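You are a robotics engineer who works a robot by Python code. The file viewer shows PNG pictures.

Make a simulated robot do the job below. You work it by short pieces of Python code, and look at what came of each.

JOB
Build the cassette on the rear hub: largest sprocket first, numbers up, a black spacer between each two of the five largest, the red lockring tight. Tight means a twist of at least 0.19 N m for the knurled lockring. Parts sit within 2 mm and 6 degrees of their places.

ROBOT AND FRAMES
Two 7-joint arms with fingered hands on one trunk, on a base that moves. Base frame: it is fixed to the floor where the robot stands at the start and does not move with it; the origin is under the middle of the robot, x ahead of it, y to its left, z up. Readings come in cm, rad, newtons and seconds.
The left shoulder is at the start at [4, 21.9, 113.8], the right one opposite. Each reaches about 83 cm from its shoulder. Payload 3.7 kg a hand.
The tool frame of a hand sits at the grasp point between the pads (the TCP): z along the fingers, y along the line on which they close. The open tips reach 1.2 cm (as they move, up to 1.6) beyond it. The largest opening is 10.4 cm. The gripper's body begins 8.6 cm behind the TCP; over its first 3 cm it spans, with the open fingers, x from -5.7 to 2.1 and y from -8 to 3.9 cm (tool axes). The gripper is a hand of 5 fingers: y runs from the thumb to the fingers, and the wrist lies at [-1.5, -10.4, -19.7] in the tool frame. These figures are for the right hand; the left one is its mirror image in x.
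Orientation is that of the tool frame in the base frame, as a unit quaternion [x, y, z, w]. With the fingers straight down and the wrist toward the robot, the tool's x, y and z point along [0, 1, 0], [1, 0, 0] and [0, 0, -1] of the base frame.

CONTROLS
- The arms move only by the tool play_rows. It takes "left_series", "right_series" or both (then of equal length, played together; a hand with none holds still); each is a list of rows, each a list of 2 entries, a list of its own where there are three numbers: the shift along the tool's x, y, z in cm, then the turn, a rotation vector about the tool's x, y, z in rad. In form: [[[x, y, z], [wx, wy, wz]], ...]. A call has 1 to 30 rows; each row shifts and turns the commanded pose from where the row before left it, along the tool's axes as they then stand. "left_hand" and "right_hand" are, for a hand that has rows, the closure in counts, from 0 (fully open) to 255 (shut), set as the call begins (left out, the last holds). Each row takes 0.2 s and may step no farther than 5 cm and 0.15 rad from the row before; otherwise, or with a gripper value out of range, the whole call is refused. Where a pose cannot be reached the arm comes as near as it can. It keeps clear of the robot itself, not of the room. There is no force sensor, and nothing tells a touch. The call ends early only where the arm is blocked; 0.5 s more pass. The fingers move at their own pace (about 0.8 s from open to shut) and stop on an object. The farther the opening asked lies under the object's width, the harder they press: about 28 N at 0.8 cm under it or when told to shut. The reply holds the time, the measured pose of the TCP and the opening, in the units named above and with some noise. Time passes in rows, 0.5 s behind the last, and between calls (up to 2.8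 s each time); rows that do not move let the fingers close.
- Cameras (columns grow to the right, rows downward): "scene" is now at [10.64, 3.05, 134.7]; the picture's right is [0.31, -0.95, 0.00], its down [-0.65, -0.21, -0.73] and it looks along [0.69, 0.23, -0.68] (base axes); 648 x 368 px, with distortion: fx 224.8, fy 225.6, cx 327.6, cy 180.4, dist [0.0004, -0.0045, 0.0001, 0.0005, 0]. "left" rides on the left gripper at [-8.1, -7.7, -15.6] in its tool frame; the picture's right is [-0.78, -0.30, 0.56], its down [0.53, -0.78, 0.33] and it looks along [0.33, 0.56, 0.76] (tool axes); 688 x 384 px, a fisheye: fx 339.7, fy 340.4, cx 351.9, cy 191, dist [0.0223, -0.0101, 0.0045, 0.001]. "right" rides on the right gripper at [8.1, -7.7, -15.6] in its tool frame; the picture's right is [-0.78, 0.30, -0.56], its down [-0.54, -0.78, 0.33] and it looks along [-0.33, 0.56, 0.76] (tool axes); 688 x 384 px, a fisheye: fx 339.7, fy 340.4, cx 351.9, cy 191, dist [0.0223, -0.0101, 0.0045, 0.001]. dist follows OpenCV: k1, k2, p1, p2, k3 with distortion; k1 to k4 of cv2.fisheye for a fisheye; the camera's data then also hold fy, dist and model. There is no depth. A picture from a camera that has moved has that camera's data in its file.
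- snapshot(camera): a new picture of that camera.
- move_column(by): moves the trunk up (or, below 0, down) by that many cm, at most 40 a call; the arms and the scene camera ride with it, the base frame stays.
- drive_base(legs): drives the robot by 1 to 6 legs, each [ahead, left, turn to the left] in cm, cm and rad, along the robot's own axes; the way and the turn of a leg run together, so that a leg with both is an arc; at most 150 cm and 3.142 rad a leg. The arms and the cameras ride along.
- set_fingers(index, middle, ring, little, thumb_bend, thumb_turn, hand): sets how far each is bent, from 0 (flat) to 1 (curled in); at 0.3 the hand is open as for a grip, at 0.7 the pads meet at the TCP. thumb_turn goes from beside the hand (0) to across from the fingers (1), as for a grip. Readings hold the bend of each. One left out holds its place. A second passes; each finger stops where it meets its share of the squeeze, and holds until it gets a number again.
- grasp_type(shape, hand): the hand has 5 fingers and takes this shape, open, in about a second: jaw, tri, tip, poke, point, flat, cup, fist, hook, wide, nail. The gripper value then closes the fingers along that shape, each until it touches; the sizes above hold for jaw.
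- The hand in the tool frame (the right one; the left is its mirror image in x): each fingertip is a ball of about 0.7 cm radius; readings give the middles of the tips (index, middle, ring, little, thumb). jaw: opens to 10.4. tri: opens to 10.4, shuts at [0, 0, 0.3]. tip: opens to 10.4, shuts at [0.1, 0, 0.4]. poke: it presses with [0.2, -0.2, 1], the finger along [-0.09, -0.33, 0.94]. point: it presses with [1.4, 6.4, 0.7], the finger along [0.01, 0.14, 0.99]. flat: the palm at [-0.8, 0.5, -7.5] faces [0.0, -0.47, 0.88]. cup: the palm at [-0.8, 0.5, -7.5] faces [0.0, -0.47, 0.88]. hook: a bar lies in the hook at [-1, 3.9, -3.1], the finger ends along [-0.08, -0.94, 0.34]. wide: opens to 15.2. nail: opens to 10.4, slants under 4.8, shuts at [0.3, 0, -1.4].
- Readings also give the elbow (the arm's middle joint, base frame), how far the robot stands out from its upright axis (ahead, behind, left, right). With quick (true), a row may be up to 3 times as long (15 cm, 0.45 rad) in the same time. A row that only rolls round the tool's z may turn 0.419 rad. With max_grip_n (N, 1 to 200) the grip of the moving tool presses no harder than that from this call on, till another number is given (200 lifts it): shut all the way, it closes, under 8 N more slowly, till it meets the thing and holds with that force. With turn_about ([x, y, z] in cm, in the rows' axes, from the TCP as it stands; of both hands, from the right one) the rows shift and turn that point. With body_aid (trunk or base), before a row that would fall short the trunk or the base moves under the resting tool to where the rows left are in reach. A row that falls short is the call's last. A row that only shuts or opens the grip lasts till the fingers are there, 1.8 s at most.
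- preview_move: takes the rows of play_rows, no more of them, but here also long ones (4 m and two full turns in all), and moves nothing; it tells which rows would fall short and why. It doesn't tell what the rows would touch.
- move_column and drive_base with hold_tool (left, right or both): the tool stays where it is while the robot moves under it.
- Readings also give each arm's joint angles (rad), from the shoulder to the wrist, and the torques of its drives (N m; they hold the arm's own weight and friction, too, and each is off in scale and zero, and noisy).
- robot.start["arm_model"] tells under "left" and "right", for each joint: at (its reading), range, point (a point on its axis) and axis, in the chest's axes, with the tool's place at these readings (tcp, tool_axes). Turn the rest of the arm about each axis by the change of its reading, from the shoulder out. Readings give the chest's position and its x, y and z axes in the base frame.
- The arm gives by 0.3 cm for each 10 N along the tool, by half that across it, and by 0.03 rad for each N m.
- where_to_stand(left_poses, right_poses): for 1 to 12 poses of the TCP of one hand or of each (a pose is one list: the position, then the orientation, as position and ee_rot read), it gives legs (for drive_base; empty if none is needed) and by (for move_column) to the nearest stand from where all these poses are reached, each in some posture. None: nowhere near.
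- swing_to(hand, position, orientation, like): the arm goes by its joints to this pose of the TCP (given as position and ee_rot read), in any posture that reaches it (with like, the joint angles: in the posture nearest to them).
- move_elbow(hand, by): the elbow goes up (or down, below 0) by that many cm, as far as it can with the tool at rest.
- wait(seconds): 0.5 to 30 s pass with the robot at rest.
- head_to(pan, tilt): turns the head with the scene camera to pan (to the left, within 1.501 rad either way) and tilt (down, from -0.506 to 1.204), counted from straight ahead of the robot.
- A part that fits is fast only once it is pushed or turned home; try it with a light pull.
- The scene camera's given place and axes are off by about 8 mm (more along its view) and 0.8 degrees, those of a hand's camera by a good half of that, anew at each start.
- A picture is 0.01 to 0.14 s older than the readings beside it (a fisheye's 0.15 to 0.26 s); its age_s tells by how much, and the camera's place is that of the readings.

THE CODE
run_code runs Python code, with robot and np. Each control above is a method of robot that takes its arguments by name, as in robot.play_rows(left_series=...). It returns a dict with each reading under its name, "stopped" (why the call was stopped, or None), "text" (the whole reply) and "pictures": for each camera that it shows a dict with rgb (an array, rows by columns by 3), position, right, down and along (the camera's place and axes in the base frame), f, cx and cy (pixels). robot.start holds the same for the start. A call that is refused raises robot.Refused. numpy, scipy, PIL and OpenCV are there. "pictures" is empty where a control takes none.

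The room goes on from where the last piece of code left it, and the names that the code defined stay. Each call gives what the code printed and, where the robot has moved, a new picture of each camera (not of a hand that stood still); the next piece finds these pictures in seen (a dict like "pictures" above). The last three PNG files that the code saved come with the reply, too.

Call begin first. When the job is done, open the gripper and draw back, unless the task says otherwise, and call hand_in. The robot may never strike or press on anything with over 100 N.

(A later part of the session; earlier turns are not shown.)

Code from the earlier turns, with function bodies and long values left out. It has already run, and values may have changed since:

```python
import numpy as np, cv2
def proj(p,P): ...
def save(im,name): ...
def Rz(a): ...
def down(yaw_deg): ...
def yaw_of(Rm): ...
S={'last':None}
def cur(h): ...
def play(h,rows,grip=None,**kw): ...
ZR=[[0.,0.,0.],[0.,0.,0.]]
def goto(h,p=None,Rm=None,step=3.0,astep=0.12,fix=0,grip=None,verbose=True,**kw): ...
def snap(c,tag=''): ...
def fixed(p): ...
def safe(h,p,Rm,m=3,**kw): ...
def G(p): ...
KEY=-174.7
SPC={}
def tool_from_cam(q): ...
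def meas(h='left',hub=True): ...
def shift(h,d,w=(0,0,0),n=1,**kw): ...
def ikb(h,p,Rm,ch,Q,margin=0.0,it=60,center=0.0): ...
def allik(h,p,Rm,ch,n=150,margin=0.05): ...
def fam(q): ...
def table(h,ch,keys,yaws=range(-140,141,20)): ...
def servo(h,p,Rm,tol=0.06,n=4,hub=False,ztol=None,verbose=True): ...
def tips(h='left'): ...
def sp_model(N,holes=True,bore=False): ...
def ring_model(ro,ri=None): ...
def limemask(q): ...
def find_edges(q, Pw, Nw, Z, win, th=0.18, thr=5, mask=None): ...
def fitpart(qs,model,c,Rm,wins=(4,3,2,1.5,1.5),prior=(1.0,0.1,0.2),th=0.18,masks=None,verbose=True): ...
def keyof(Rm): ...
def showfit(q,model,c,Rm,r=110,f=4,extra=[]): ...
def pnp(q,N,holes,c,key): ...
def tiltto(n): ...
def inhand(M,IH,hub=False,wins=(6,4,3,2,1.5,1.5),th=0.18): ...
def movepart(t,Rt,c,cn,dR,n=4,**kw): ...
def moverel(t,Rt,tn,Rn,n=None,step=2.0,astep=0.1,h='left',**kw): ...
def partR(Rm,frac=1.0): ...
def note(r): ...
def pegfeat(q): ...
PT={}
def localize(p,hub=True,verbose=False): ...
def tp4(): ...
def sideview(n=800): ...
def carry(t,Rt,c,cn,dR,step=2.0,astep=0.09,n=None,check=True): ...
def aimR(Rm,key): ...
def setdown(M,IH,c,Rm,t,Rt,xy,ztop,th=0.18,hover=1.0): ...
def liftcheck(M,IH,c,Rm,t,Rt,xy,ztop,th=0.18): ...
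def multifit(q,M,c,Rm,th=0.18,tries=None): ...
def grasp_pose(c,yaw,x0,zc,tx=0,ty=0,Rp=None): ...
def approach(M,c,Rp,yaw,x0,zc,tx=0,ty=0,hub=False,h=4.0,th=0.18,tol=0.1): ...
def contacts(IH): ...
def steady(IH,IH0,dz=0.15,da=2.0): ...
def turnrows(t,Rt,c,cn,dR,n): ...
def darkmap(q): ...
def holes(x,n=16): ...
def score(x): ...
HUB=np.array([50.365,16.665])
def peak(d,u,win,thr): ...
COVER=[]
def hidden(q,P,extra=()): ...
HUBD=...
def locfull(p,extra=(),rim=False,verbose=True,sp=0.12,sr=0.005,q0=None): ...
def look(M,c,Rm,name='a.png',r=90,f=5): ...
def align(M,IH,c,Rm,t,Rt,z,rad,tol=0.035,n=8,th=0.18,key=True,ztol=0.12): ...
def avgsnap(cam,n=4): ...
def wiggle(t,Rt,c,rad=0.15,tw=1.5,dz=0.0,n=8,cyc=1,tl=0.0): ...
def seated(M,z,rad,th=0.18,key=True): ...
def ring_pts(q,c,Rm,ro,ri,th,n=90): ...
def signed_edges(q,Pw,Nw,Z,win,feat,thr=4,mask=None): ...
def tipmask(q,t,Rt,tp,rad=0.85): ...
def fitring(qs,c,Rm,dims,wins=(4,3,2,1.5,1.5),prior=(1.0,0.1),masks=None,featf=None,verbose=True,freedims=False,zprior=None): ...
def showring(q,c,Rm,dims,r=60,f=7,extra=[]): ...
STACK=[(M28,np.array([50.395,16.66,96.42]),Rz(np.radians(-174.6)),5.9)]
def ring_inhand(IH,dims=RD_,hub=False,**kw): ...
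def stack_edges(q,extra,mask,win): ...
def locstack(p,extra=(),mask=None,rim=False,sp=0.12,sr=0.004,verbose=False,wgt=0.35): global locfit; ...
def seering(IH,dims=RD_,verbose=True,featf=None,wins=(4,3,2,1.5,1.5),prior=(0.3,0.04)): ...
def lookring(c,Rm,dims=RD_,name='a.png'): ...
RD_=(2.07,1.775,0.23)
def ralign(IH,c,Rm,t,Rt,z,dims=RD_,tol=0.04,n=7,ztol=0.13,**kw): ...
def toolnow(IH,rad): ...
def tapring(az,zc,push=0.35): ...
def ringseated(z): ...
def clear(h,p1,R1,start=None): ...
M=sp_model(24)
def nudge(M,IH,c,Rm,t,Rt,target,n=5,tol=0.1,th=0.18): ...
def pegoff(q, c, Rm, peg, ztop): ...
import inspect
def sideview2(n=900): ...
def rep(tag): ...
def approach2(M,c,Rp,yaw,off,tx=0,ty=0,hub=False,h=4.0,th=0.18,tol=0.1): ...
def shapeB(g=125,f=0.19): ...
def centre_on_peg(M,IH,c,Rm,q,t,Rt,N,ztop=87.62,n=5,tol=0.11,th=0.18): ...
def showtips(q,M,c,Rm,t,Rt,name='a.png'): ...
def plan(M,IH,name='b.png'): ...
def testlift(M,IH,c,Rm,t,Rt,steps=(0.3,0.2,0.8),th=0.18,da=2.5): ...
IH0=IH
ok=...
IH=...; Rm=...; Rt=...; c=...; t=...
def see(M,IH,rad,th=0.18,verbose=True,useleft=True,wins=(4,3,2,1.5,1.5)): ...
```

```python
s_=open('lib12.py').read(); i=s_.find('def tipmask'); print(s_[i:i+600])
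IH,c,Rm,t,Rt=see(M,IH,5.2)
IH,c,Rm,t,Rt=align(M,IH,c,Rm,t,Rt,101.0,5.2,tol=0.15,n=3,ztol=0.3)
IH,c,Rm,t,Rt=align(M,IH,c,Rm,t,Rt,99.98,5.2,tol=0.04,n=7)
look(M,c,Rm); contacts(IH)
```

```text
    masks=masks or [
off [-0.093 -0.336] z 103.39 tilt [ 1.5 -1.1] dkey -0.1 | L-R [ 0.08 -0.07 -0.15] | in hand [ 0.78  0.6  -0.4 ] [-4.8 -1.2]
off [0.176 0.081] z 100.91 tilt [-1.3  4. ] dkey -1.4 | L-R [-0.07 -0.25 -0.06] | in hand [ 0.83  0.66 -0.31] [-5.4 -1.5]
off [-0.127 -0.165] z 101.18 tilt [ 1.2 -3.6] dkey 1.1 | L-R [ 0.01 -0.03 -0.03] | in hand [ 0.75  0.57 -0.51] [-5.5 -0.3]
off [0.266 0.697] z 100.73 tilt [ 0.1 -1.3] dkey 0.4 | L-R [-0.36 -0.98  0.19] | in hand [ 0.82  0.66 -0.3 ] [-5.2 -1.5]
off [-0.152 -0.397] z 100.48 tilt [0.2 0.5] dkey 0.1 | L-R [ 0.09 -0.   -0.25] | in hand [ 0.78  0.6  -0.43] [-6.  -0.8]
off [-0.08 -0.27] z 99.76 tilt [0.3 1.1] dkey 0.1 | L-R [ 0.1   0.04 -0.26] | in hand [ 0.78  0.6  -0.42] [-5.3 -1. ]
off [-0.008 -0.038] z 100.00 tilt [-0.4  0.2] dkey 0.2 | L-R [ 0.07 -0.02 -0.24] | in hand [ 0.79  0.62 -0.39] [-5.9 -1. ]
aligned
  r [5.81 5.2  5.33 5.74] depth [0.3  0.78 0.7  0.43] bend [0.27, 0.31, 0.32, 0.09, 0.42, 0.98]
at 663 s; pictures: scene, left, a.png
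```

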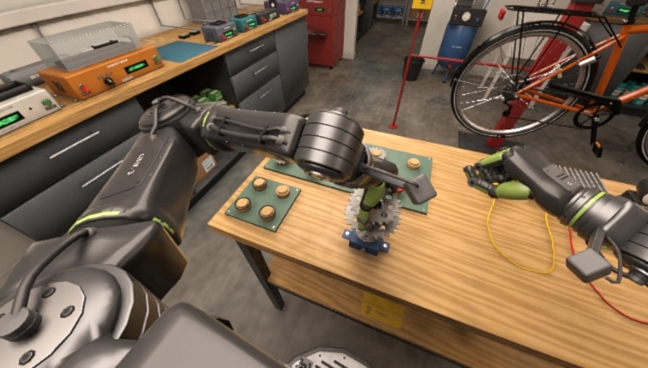

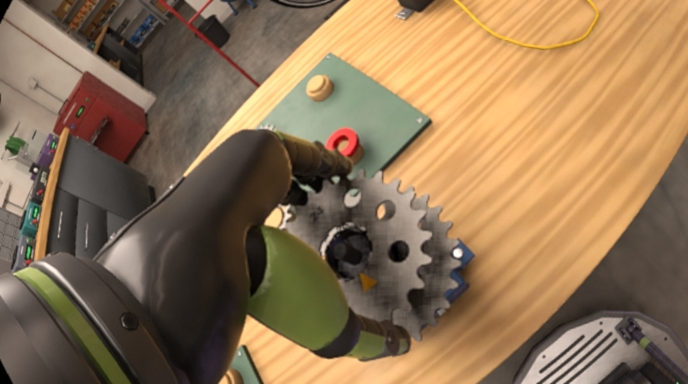

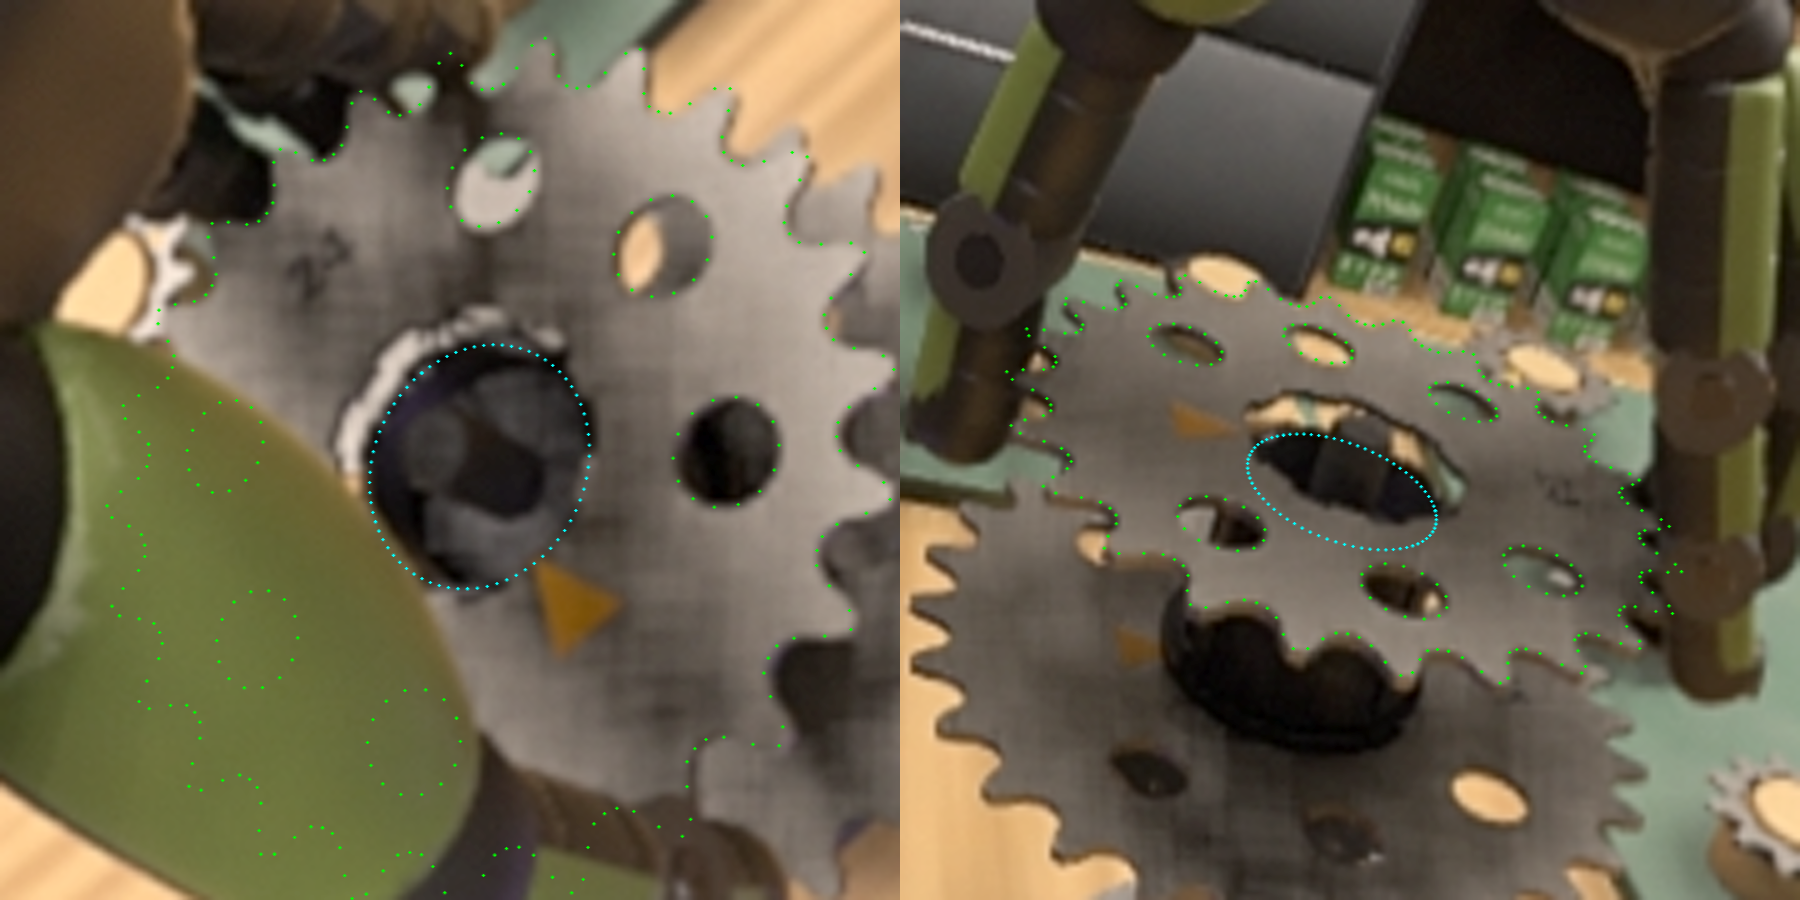

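```python
def see(M,IH,rad,th=0.18,verbose=True,wins=(5,3,2,1.5,1.5)):
    pl=snap('left'); pr=snap('right')
    t,Rt=tool_from_cam(fixed(pl)); c=t+Rt@IH[0]; Rm=Rt@IH[1]; ex=[(c,rad)]
    tp=tips()
    ml=tipmask(fixed(pl),t,Rt,tp); mo=tipmask(fixed(pr),t,Rt,tp)
    qo=locstack(pr,ex,mask=mo); ql=locstack(pl,ex,mask=ml,sp=0.08,sr=0.002)
    t,Rt=tool_from_cam(ql); c0=t+Rt@IH[0]; R0=Rt@IH[1]
    c,Rm=fitpart([ql,qo],M,c0,R0,th=th,verbose=False,wins=wins)
    inl=[]
    for q_ in (ql,qo):
        e,n2,ok,wall,g=find_edges(q_,c+M[0]@Rm.T,M[1]@Rm.T,Rm[:,2],1.5,th,mask=limemask(q_)); inl.append(int((ok&(np.abs(((e-proj(q_,c+M[0]@Rm.T))*n2).sum(1)-0.25*wall)<0.6)).sum()))
    IH=(Rt.T@(c-t),Rt.T@Rm); S['inl']=inl
    if verbose: print('off',(c[:2]-HUB).round(3),'z %.2f'%c[2],'tilt',np.degrees(Rm[:2,2]).round(1),'dkey %.1f'%((keyof(Rm)-KEY+180)%360-180),'| in hand',IH[0].round(2),np.degrees(IH[1][:2,2]).round(1),'inl',inl)
    S['ql'],S['qo']=ql,qo
    return IH,c,Rm,t,Rt
def stepdown(M,IH,c,Rm,t,Rt,rad,zend,th=0.18,step=0.25,n=8,dtilt=2.0,dz=0.12):
    IH0=IH
    for i in range(n):
        if c[2]<zend: return True,IH,c,Rm,t,Rt
        e=HUB-c[:2]; e=e*(np.linalg.norm(e)>0.025)
        carry(t,Rt,c,np.r_[c[:2]+e,c[2]-step],np.eye(3),n=1); IH,c,Rm,t,Rt=see(M,IH,rad,th)
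        a=np.degrees(np.linalg.norm(IH[1][:,2]-IH0[1][:,2]))
        if a>dtilt or IH[0][2]-IH0[0][2]<-dz: print('contact',round(a,1),(IH[0]-IH0[0]).round(2)); break
    return False,IH,c,Rm,t,Rt
IH=(np.array([0.74,0.53,-0.58]),IH[1])
IH,c,Rm,t,Rt=see(M,IH,5.2); IH,c,Rm,t,Rt=see(M,IH,5.2); IHs=IH; contacts(IH)
IH,c,Rm,t,Rt=align(M,IH,c,Rm,t,Rt,99.9,5.2,tol=0.045,n=4,ztol=0.15)
ok,IH,c,Rm,t,Rt=stepdown(M,IH,c,Rm,t,Rt,5.2,98.8)
look(M,c,Rm); contacts(IH)
```

```text
off [-0.008 -0.046] z 100.01 tilt [-0.4  0.2] dkey 0.1 | in hand [ 0.71  0.52 -0.64] [-5.5  0.2] inl [105, 163]
off [-0.006 -0.042] z 100.01 tilt [-0.4  0.2] dkey 0.1 | in hand [ 0.71  0.53 -0.65] [-5.5  0.2] inl [99, 169]
  r [5.89 5.31 5.45 5.63] depth [0.45 0.92 0.84 0.82] bend [0.27, 0.31, 0.32, 0.09, 0.42, 0.98]
aligned
off [-0.036  0.057] z 99.94 tilt [-0.6  0.1] dkey -0.0 | in hand [ 0.69  0.51 -0.71] [-5.6 -0. ] inl [74, 170]
off [0.017 0.041] z 99.72 tilt [-0.3  0.2] dkey 0.1 | in hand [ 0.66  0.46 -0.79] [-5.3  0.2] inl [77, 203]
contact 0.2 [-0.05 -0.07 -0.14]
  r [5.94 5.38 5.52 5.56] depth [0.6  1.07 0.98 0.97] bend [0.27, 0.31, 0.32, 0.09, 0.42, 0.98]
at 664 s; pictures: scene, left, a.png
```

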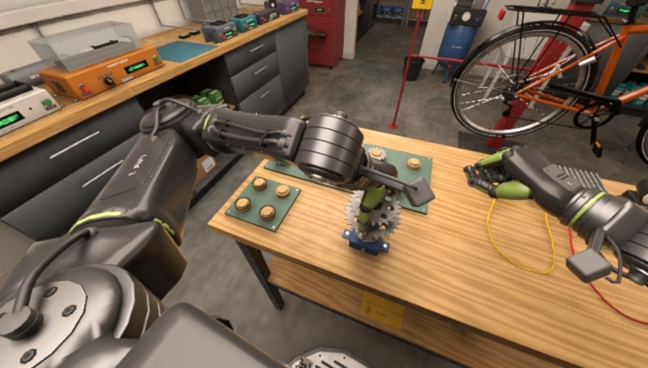

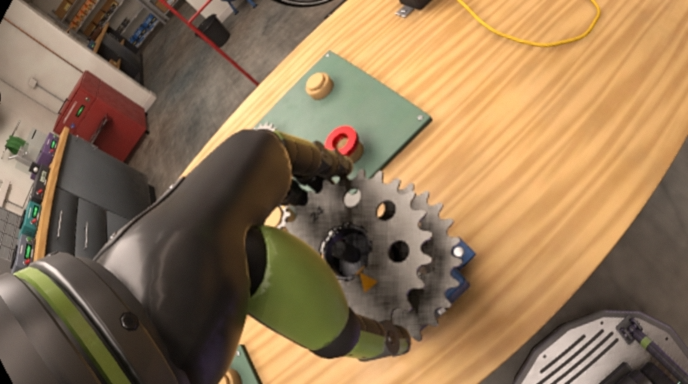

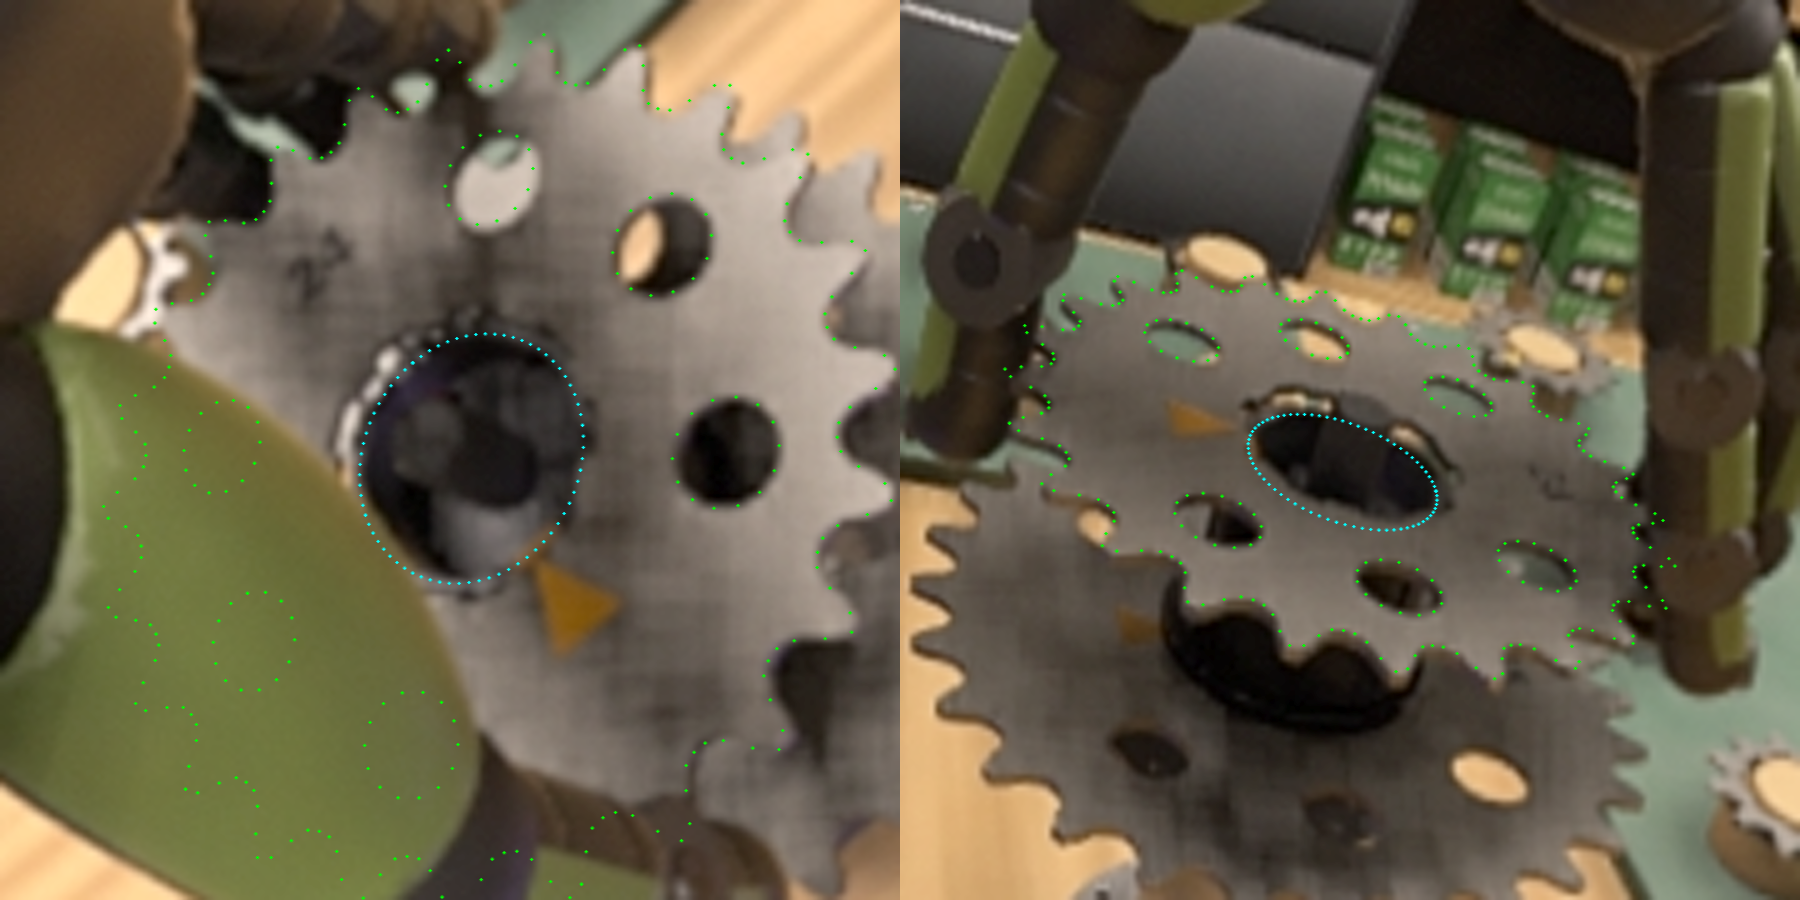

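```python
ok,IH,c,Rm,t,Rt=stepdown(M,IH,c,Rm,t,Rt,5.2,98.8,step=0.22,n=3,dz=0.2)
look(M,c,Rm); contacts(IH)
```

```text
off [0.03  0.032] z 99.35 tilt [-0.4  0. ] dkey 0.1 | in hand [ 0.71  0.52 -0.64] [-5.5  0.2] inl [104, 204]
off [ 0.013 -0.022] z 99.08 tilt [-0.3 -0.5] dkey 0.1 | in hand [ 0.72  0.52 -0.66] [-6.1  0.3] inl [104, 195]
off [-0.022 -0.024] z 98.99 tilt [-0.4 -0.3] dkey -0.0 | in hand [ 0.69  0.5  -0.74] [-5.8  0.3] inl [76, 171]
  r [5.84 5.34 5.47 5.6 ] depth [0.65 1.01 0.93 0.92] bend [0.27, 0.31, 0.32, 0.09, 0.42, 0.98]
at 666 s; pictures: scene, left, a.png
```

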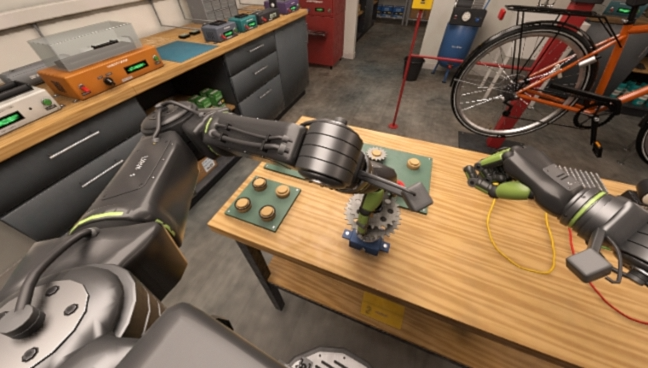

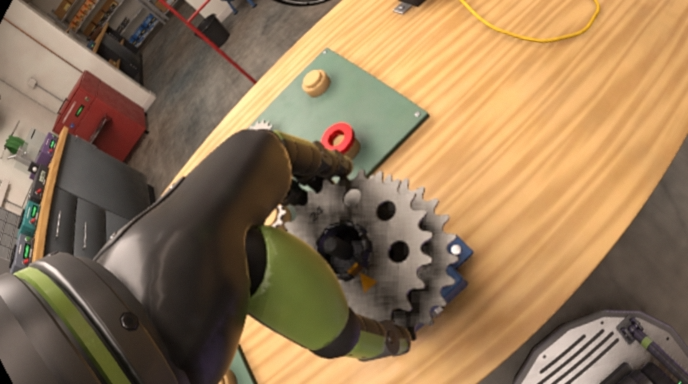

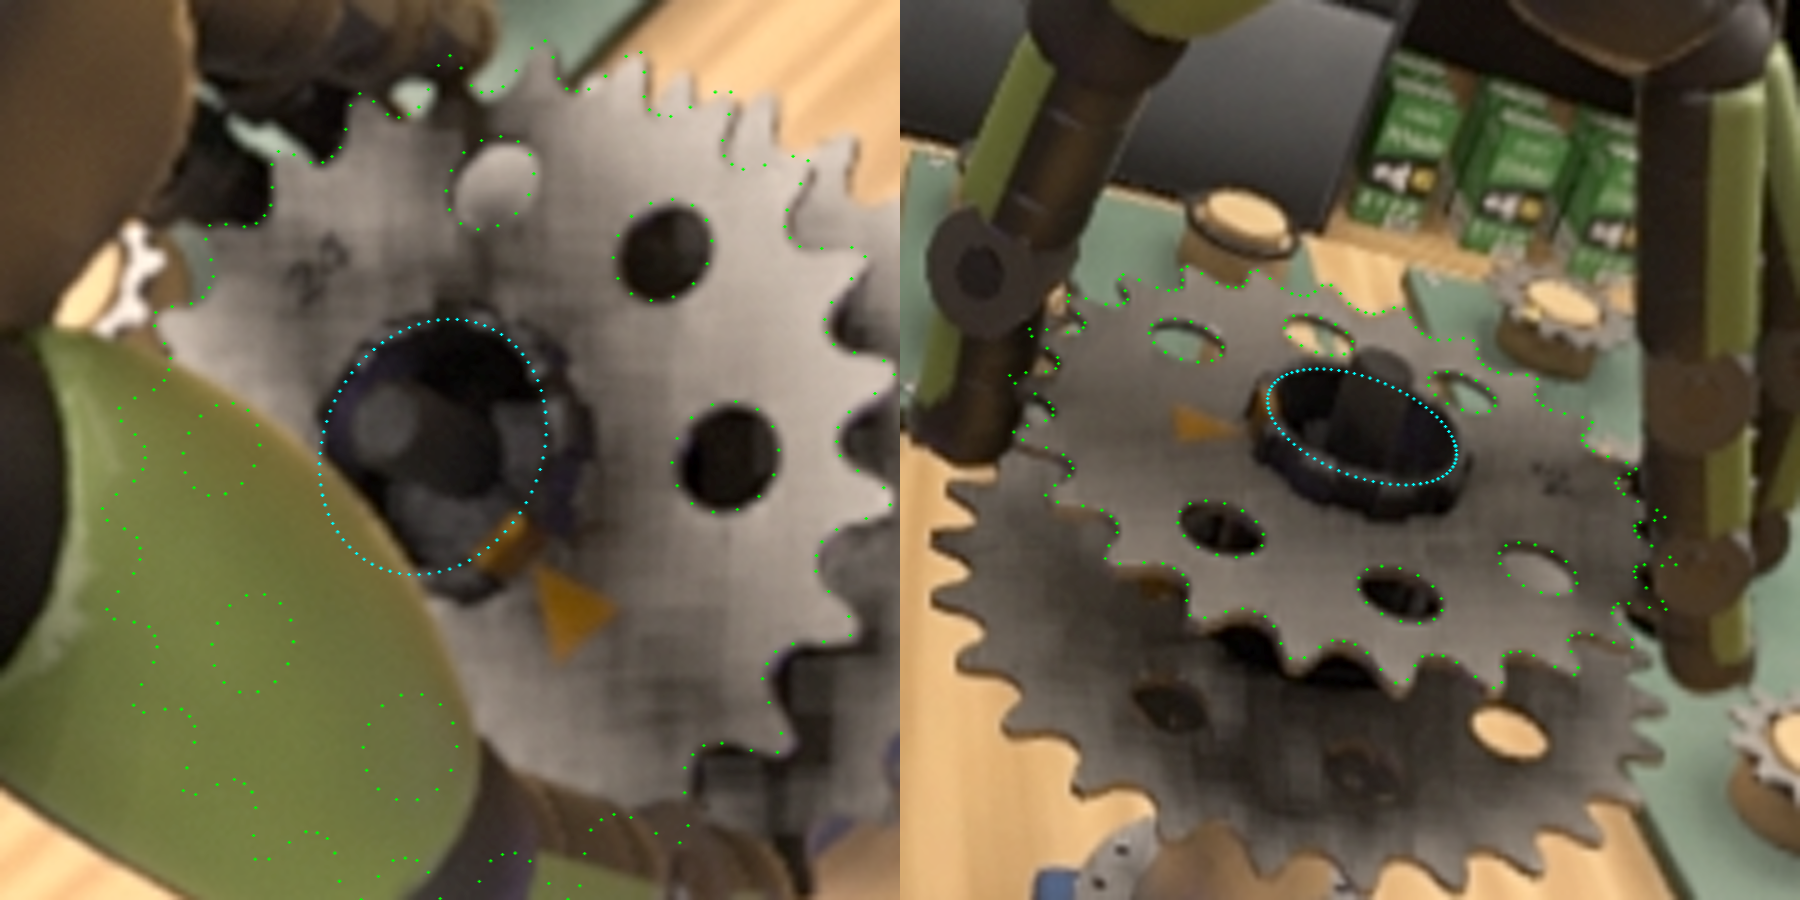

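```python
ok,IH,c,Rm,t,Rt=stepdown(M,IH,c,Rm,t,Rt,5.2,98.45,step=0.25,n=4,dz=0.25,dtilt=3)
if c[2]<98.7:
    play('left',[ZR]*5,45)
    p,Rc=cur('left'); goto('left',p+[0,0,4],Rc,step=1.5,verbose=False)
    c,Rm=seated(M,96.92,5.2); print('off',c[:2]-HUB)
look(M,c,Rm)
```

```text
off [-0.026 -0.003] z 98.66 tilt [-0.4 -1. ] dkey 0.1 | in hand [ 0.7   0.52 -0.69] [-6.5  0.4] inl [99, 168]
off [-0.028 -0.017] z 98.50 tilt [-0.5 -1.1] dkey 0.1 | in hand [ 0.66  0.49 -0.77] [-6.6  0.3] inl [87, 187]
off [-0.012 -0.011] z 98.09 tilt [-1.1 -1.6] dkey -0.1 | in hand [ 0.71  0.55 -0.57] [-6.9 -0.2] inl [111, 199]
fit c [50.34  16.736 96.794] tilt [-0.86 -0.28] key -175.07 inl [(143, 204)] sd [0.009 0.006 0.022] [0.25 0.21 0.08]
fit c [50.4   16.807 96.832] tilt [-0.15 -0.11] key -175.36 inl [(191, 236)] sd [0.007 0.023 0.014] [0.09 0.1  0.07]
fit c [50.349 16.724 96.876] tilt [-0.33  0.1 ] key -175.2 inl [(99, 202), (150, 238)] sd [0.004 0.005 0.006] [0.08 0.09 0.06]
off [-0.016  0.059]
at 671 s; pictures: scene, left, a.png
```

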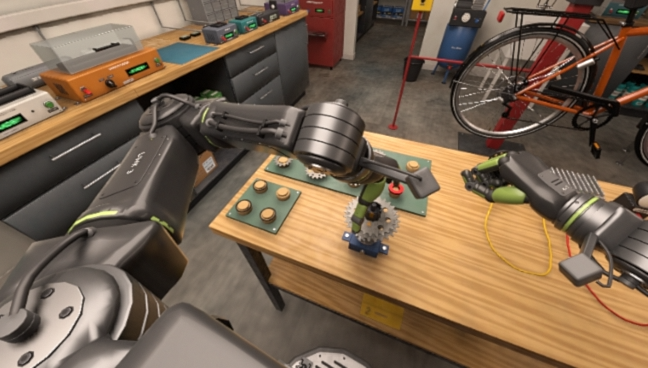

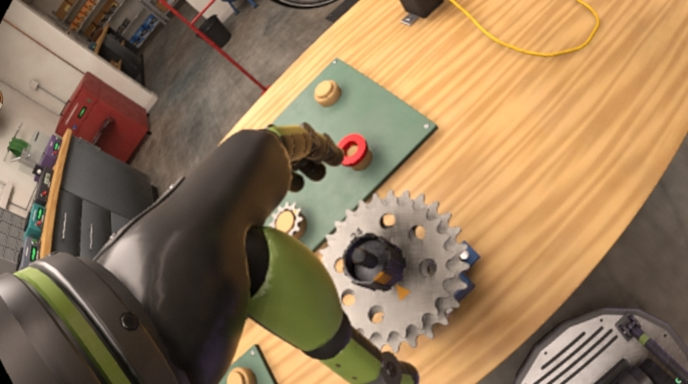

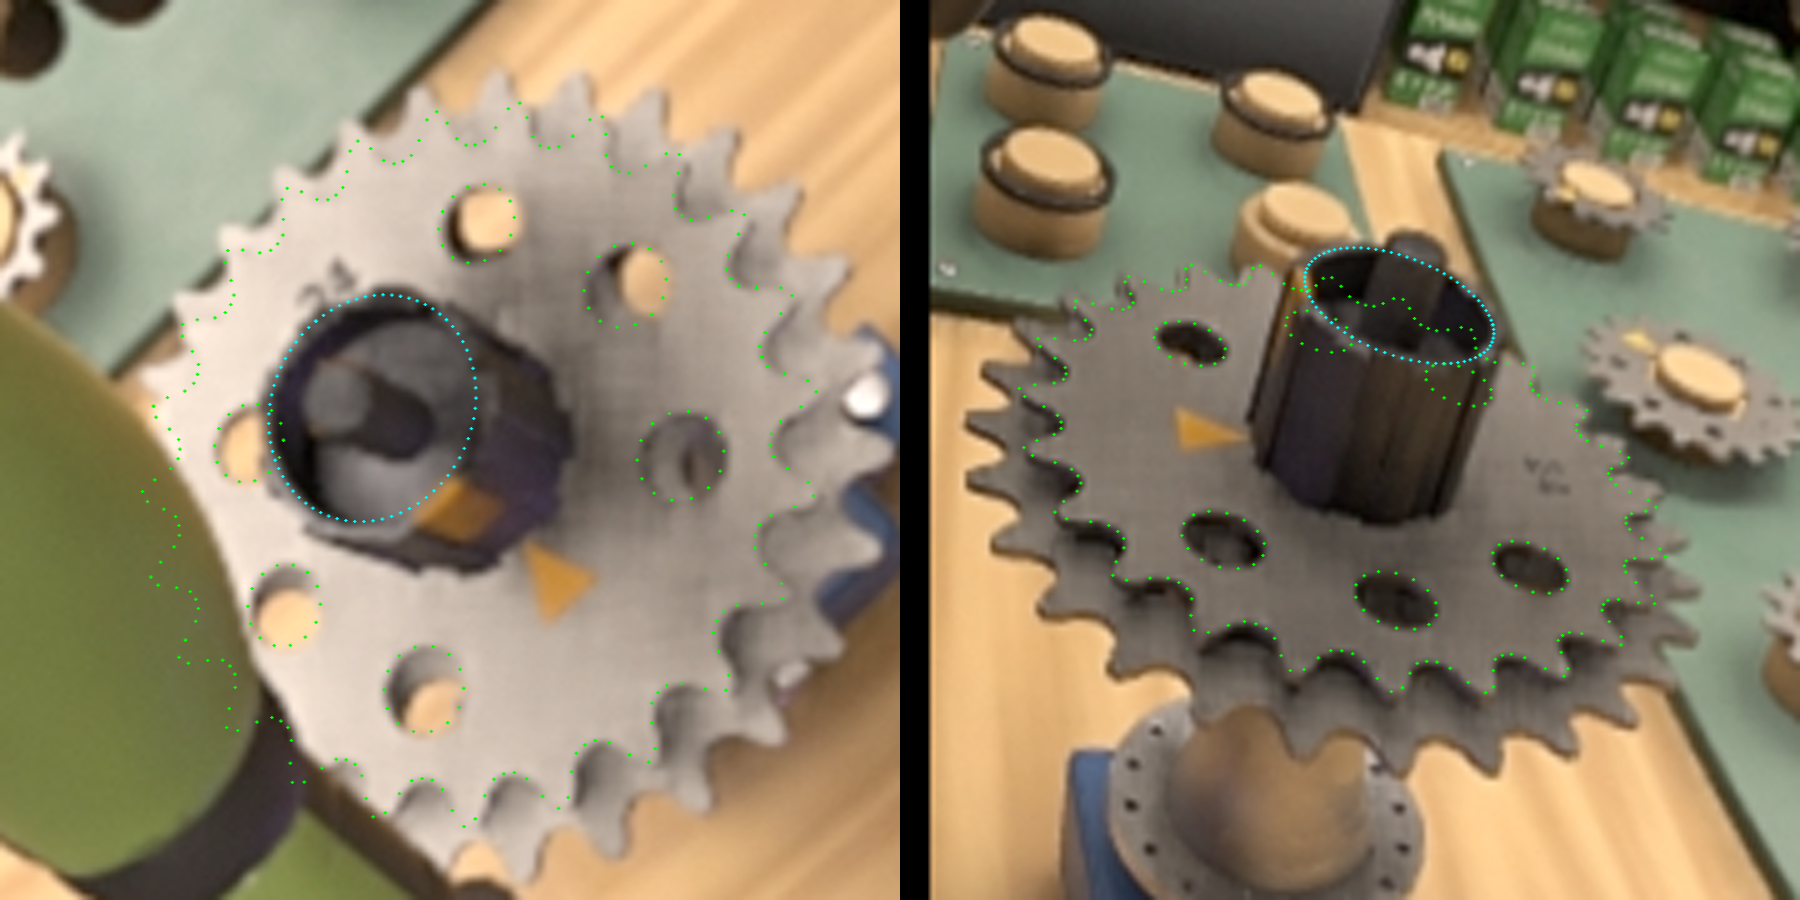

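```python
def seated2(M,z,rad,th=0.18):
    ex=[(np.r_[HUB,z],rad)]
    qo=locstack(snap('right'),ex,rim=True); ql=locstack(snap('left'),ex,rim=True,sp=0.08,sr=0.003); S['ql'],S['qo']=ql,qo
    c0=np.r_[HUB,z]; R0=Rz(np.radians(KEY))
    return fitpart([ql,qo],M,c0,R0,th=th)
c,Rm=seated2(M,96.9,5.05); print(c[:2]-HUB)
print([(a[1],keyof(a[2]),a[3]) for a in STACK],COVER,HUBD)
print(SPC)
```

```text
fit c [50.365 16.701 96.898] tilt [-0.03  0.08] key -175.14 inl [(121, 203), (170, 232)] sd [0.004 0.005 0.005] [0.08 0.08 0.05]
[-0.     0.036]
[(array([50.395, 16.66 , 96.42 ]), np.float64(-174.6), 5.9)] [(array([50.395, 16.66 , 96.42 ]), 5.9)] [(array([50.365, 16.665, 95.1  ]), 2.84), (array([50.365, 16.665, 96.2  ]), 2.1), (array([50.365, 16.665, 97.   ]), 1.75), (array([50.365, 16.665, 98.   ]), 1.75), (array([50.365, 16.665, 99.4  ]), 1.75), (array([50.365, 16.665, 90.6  ]), 1.7), (array([50.365, 16.665, 91.5  ]), 1.3), (array([50.365, 16.665, 92.5  ]), 1.2), (array([50.365, 16.665, 93.5  ]), 1.3), (array([50.365, 16.665, 94.5  ]), 1.6)]
{'s1': {'peg': array([52.872, 50.036, 88.046]), 'c': array([52.848, 50.01 , 87.75 ]), 'r': np.float64(2.104642478880117)}, 's2': {'peg': array([53.554, 42.554, 88.023]), 'c': array([53.533, 42.544, 87.75 ]), 'r': np.float64(2.1305291112917106)}, 's3': {'peg': array([44.902, 49.314, 88.058]), 'c': array([44.902, 49.234, 87.75 ]), 'r': np.float64(2.0836961944696797)}, 's4': {'peg': array([45.569, 41.821, 88.051]), 'c': array([45.552, 41.816, 87.75 ]), 'r': np.float64(2.1389380437418595)}}
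at 671 s; pictures: none, as the robot has not moved
```

```python
STACK.append((M,np.r_[HUB+[0,0.025],96.90],Rz(np.radians(-175.1)),5.1)); COVER.append((np.r_[HUB,96.9],5.1))
def get_spacer_a(k,yaw=-20):
    p,Rc=cur('left')
    if p[2]<105: goto('left',np.r_[p[:2],105.5],Rc,step=1.5,verbose=False)
    note(robot.grasp_type(shape='tri',hand='left')); play('left',[ZR]*4,118,max_grip_n=30)
    cs=SPC[k]['c']
    assert safe('left',[53,31,104],down(yaw),m=1.0) is not None
    assert safe('left',np.r_[cs[:2],93],down(yaw),m=1.0) is not None
    t,Rt,q=servo('left',np.r_[cs[:2],90.5],down(yaw),0.15)
    c,Rm=fitring([q],cs,np.eye(3),RD_,masks=[tipmask(q,t,Rt,tips())],zprior=0.02,prior=(1,0.01)); print('ring moved',c-cs)
    if np.linalg.norm(c-cs)>0.3: c=cs.copy()
    t,Rt,q=servo('left',np.r_[c[:2],88.6],down(yaw),0.15)
    t,Rt,q=servo('left',np.r_[c[:2],87.9],down(yaw),0.08,n=6)
    IH=(Rt.T@(c-t),Rt.T); IH,c,Rm,q,t,Rt=ring_inhand(IH,zprior=0.02,prior=(1,0.01))
    save(showring(q,c,Rm,RD_,r=70,f=6),'a.png')
    return IH,c,Rm,q,t,Rt
IH,c,Rm,q,t,Rt=get_spacer_a('s1')
```

```text
left at [ 53.16  31.21 104.16] err [0.16 0.21 0.16] [-0.008 -0.003 -0.001] q [ 1.436  1.22  -1.054  2.25   1.381 -1.386  0.672] w 5.59
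left at [52.9  49.83 92.88] err [ 0.052 -0.18  -0.12 ] [ 0.     0.003 -0.004] q [ 1.124  1.66  -1.19   1.972  1.609 -0.853 -0.051] w 5.6
servo 1 at [52.886 50.031 90.688] err [0.038 0.021 0.188] [ 0.004 -0.004  0.003]
ring c [52.839 50.022 87.752] tilt [ 0.  -0.1] inl [(131, 179)] sd [0.009 0.006 0.018] [0.31 0.24] 
ring moved [-0.009  0.012  0.002]
servo 2 at [52.822 50.008 88.402] err [-0.018 -0.014 -0.198] [-0.005 -0.002 -0.002]
servo 3 at [52.876 50.066 87.858] err [ 0.037  0.044 -0.042] [ 0.001 -0.    -0.002]
ring c [52.889 50.045 87.747] tilt [-0.6 -0.9] inl [(97, 173)] sd [0.01  0.006 0.018] [0.28 0.25] 
  in hand [-0.016  0.02   0.114] tilt [-0.9 -0.2] w 5.6 [[-0.95, 3.48, 0.39], [0.88, 3.54, 0.37], [0.03, -3.6, 0.35]]
at 683 s; pictures: scene, left, a.png
```

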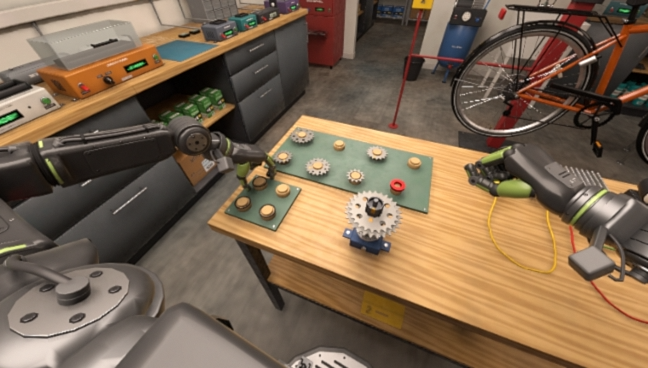

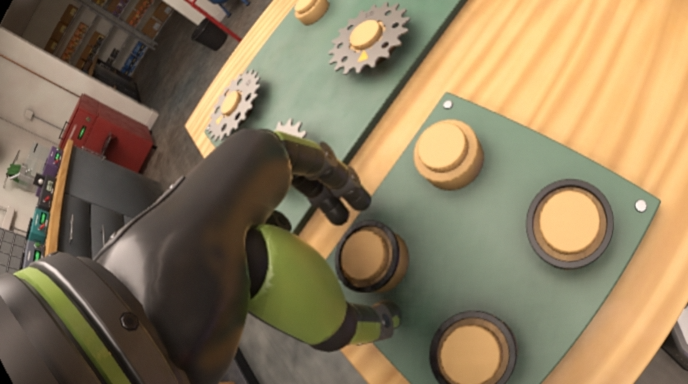

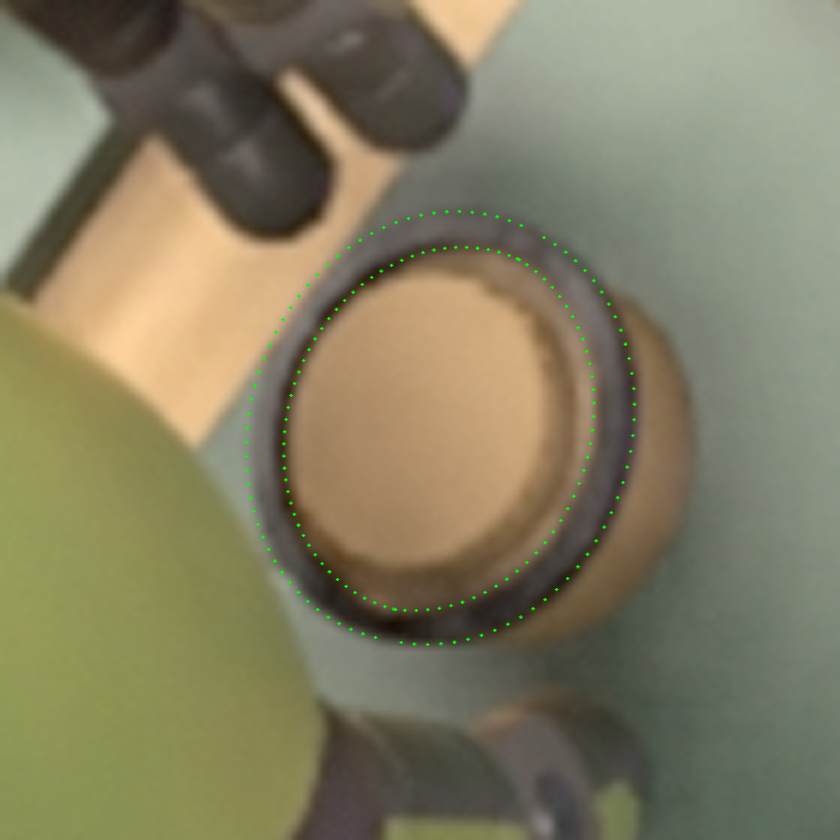

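```python
def get_spacer_b(IH):
    play('left',[ZR]*8,165,max_grip_n=5)
    IH,c,Rm,q,t,Rt=ring_inhand(IH,zprior=0.02,prior=(1,0.01))
    shift('left',[0,0,0.5],n=2); IH,c,Rm,q,t,Rt=ring_inhand(IH,zprior=0.05,prior=(0.3,0.04))
    shift('left',[0,0,1.5],n=3); IH,c,Rm,q,t,Rt=ring_inhand(IH,zprior=0.05,prior=(0.3,0.04))
    save(showring(q,c,Rm,RD_,r=70,f=6),'a.png')
    return IH,c,Rm,q,t,Rt
IH,c,Rm,q,t,Rt=get_spacer_b(IH)
```

```text
ring c [52.798 50.059 87.807] tilt [-1.2  0.1] inl [(87, 139)] sd [0.011 0.006 0.018] [0.26 0.25] 
  in hand [ 0.079 -0.058  0.119] tilt [-0.4 -1.2] w 3.57 [[-0.82, 2.59, 0.47], [0.92, 2.51, 0.37], [0.0, -2.81, 0.34]]
ring c [52.777 50.099 88.418] tilt [-0.2  0.8] inl [(94, 125)] sd [0.018 0.01  0.033] [0.31 0.29] 
  in hand [ 0.052 -0.076  0.059] tilt [ 0.7 -0.4] w 3.56 [[-0.92, 2.6, 0.48], [0.92, 2.51, 0.37], [0.0, -2.81, 0.34]]
ring c [52.681 50.057 89.688] tilt [-1.2  0.2] inl [(90, 130)] sd [0.016 0.008 0.028] [0.3  0.27] 
  in hand [ 0.023 -0.095  0.037] tilt [-0.1 -1.2] w 3.56 [[-0.92, 2.6, 0.48], [0.92, 2.51, 0.37], [0.0, -2.81, 0.34]]
at 688 s; pictures: scene, left, a.png
```

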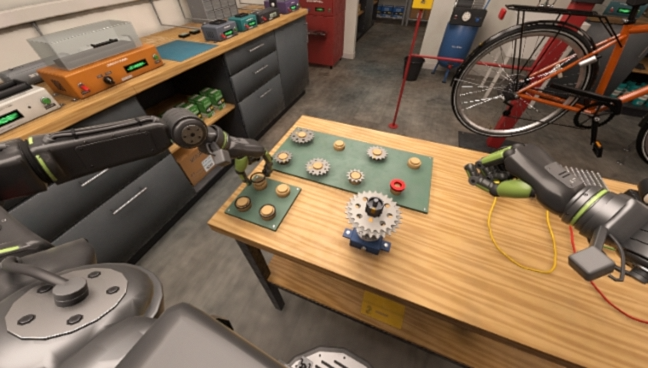

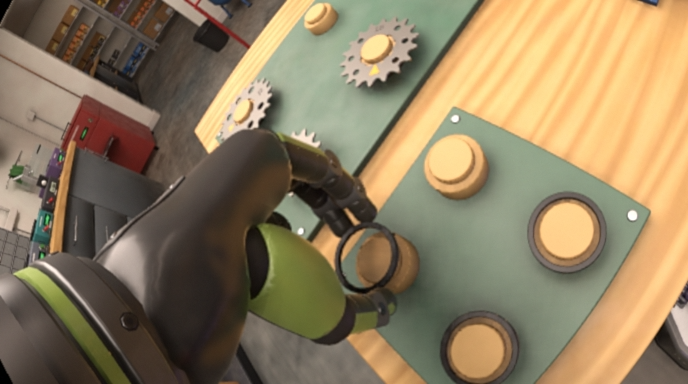

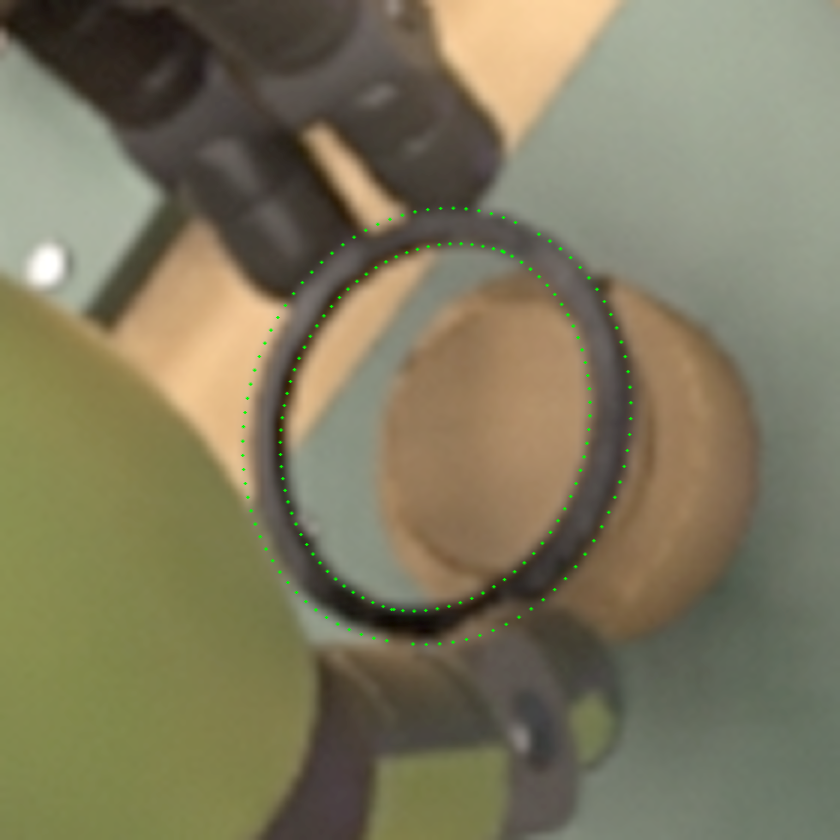

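```python
def spacer_to_hub(IH,c,Rm,t,Rt):
    carry(t,Rt,c,[c[0]+1,c[1]-3,95],np.eye(3),step=2); (t,Rt),_,q=meas('left',False); c=t+Rt@IH[0]
    carry(t,Rt,c,[53,29,104],np.eye(3),step=2.5); (t,Rt),_,q=meas('left',False); c=t+Rt@IH[0]
    carry(t,Rt,c,np.r_[HUB,102.5],Rz(np.radians(-35-yaw_of(Rt))),step=2)
    IH,c,Rm,t,Rt=seering(IH)
    IH,c,Rm,t,Rt=ralign(IH,c,Rm,t,Rt,101.0,tol=0.15,n=3,ztol=0.35)
    IH,c,Rm,t,Rt=ralign(IH,c,Rm,t,Rt,99.98)
    lookring(c,Rm); return IH,c,Rm,t,Rt
IH=(np.array([0.05,-0.07,0.09]),IH[1])
IH,c,Rm,t,Rt=spacer_to_hub(IH,c,Rm,t,Rt)
```

```text
off [0.053 0.131] z 102.26 tilt [-0. -0.] | in hand [0.09 0.03 0.23] [-0.3  0.2] inl [69, 62] w 3.56
off [0.014 0.034] z 101.26 tilt [-0.2  0. ] | in hand [0.07 0.01 0.26] [-0.5  0.1] inl [104, 112] w 3.56
aligned
off [-0.026 -0.085] z 100.25 tilt [-0.2 -0.2] | in hand [0.08 0.02 0.28] [-0.6  0.2] inl [108, 99] w 3.56
off [-0.116  0.017] z 100.21 tilt [ 0.3 -0.1] | in hand [0.06 0.   0.19] [-0.2  0.8] inl [92, 102] w 3.56
off [-0.08  0.1 ] z 99.98 tilt [-0.1 -0.4] | in hand [0.08 0.01 0.28] [-0.7  0.2] inl [104, 109] w 3.56
off [0.011 0.12 ] z 99.96 tilt [-0.1 -0.2] | in hand [ 0.06 -0.    0.23] [-0.5  0.3] inl [106, 107] w 3.56
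off [ 0.036 -0.014] z 99.97 tilt [-0.2 -0. ] | in hand [ 0.06 -0.01  0.24] [-0.4  0.1] inl [106, 101] w 3.56
aligned
at 698 s; pictures: scene, left, a.png
```

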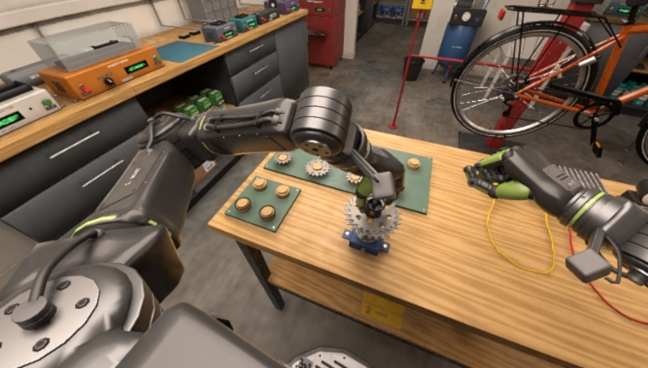

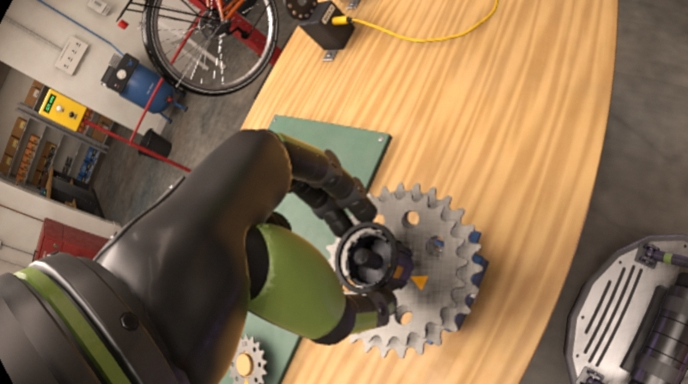

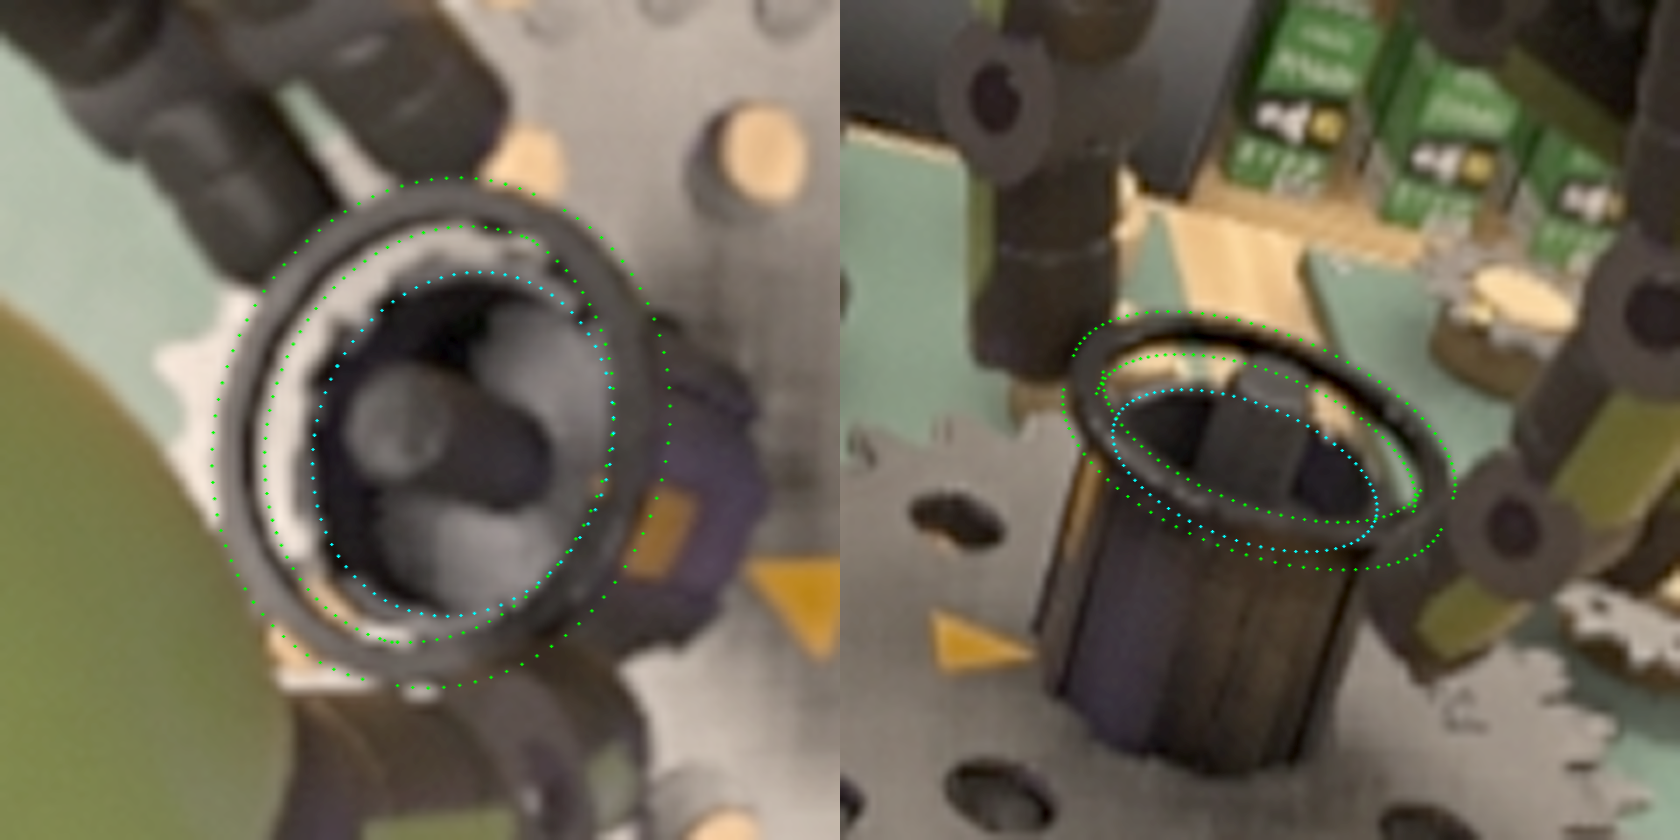

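```python
def ringdown(IH,c,Rm,t,Rt,zend=99.3,n=5,step=0.22):
    IH0=IH
    for i in range(n):
        if c[2]<zend: return True,IH,c,Rm,t,Rt
        e=HUB-c[:2]; e=e*(np.linalg.norm(e)>0.025)*0.8
        carry(t,Rt,c,np.r_[c[:2]+e,c[2]-step],np.eye(3),n=1); IH,c,Rm,t,Rt=seering(IH)
        a=np.degrees(np.linalg.norm(IH[1][:,2]-IH0[1][:,2]))
        if a>3 or IH[0][2]-IH0[0][2]<-0.2: print('contact',round(a,1),(IH[0]-IH0[0]).round(2)); return False,IH,c,Rm,t,Rt
    return c[2]<zend,IH,c,Rm,t,Rt
ok,IH,c,Rm,t,Rt=ringdown(IH,c,Rm,t,Rt); lookring(c,Rm)
```

```text
off [ 0.039 -0.174] z 99.82 tilt [1.2 0.3] | in hand [0.06 0.02 0.23] [0.9 1.1] inl [67, 58] w 3.56
off [0.178 0.044] z 99.63 tilt [1.4 0.4] | in hand [0.08 0.05 0.19] [1.3 1.3] inl [75, 64] w 3.56
off [0.069 0.014] z 99.53 tilt [ 0.5 -0.6] | in hand [0.08 0.08 0.14] [-0.1  1.3] inl [44, 50] w 3.56
off [0.175 0.083] z 99.29 tilt [ 4.2 -1.1] | in hand [0.32 0.15 0.09] [1.6 4.3] inl [44, 51] w 3.55
contact 4.7 [ 0.26  0.16 -0.15]
at 701 s; pictures: scene, left, a.png
```

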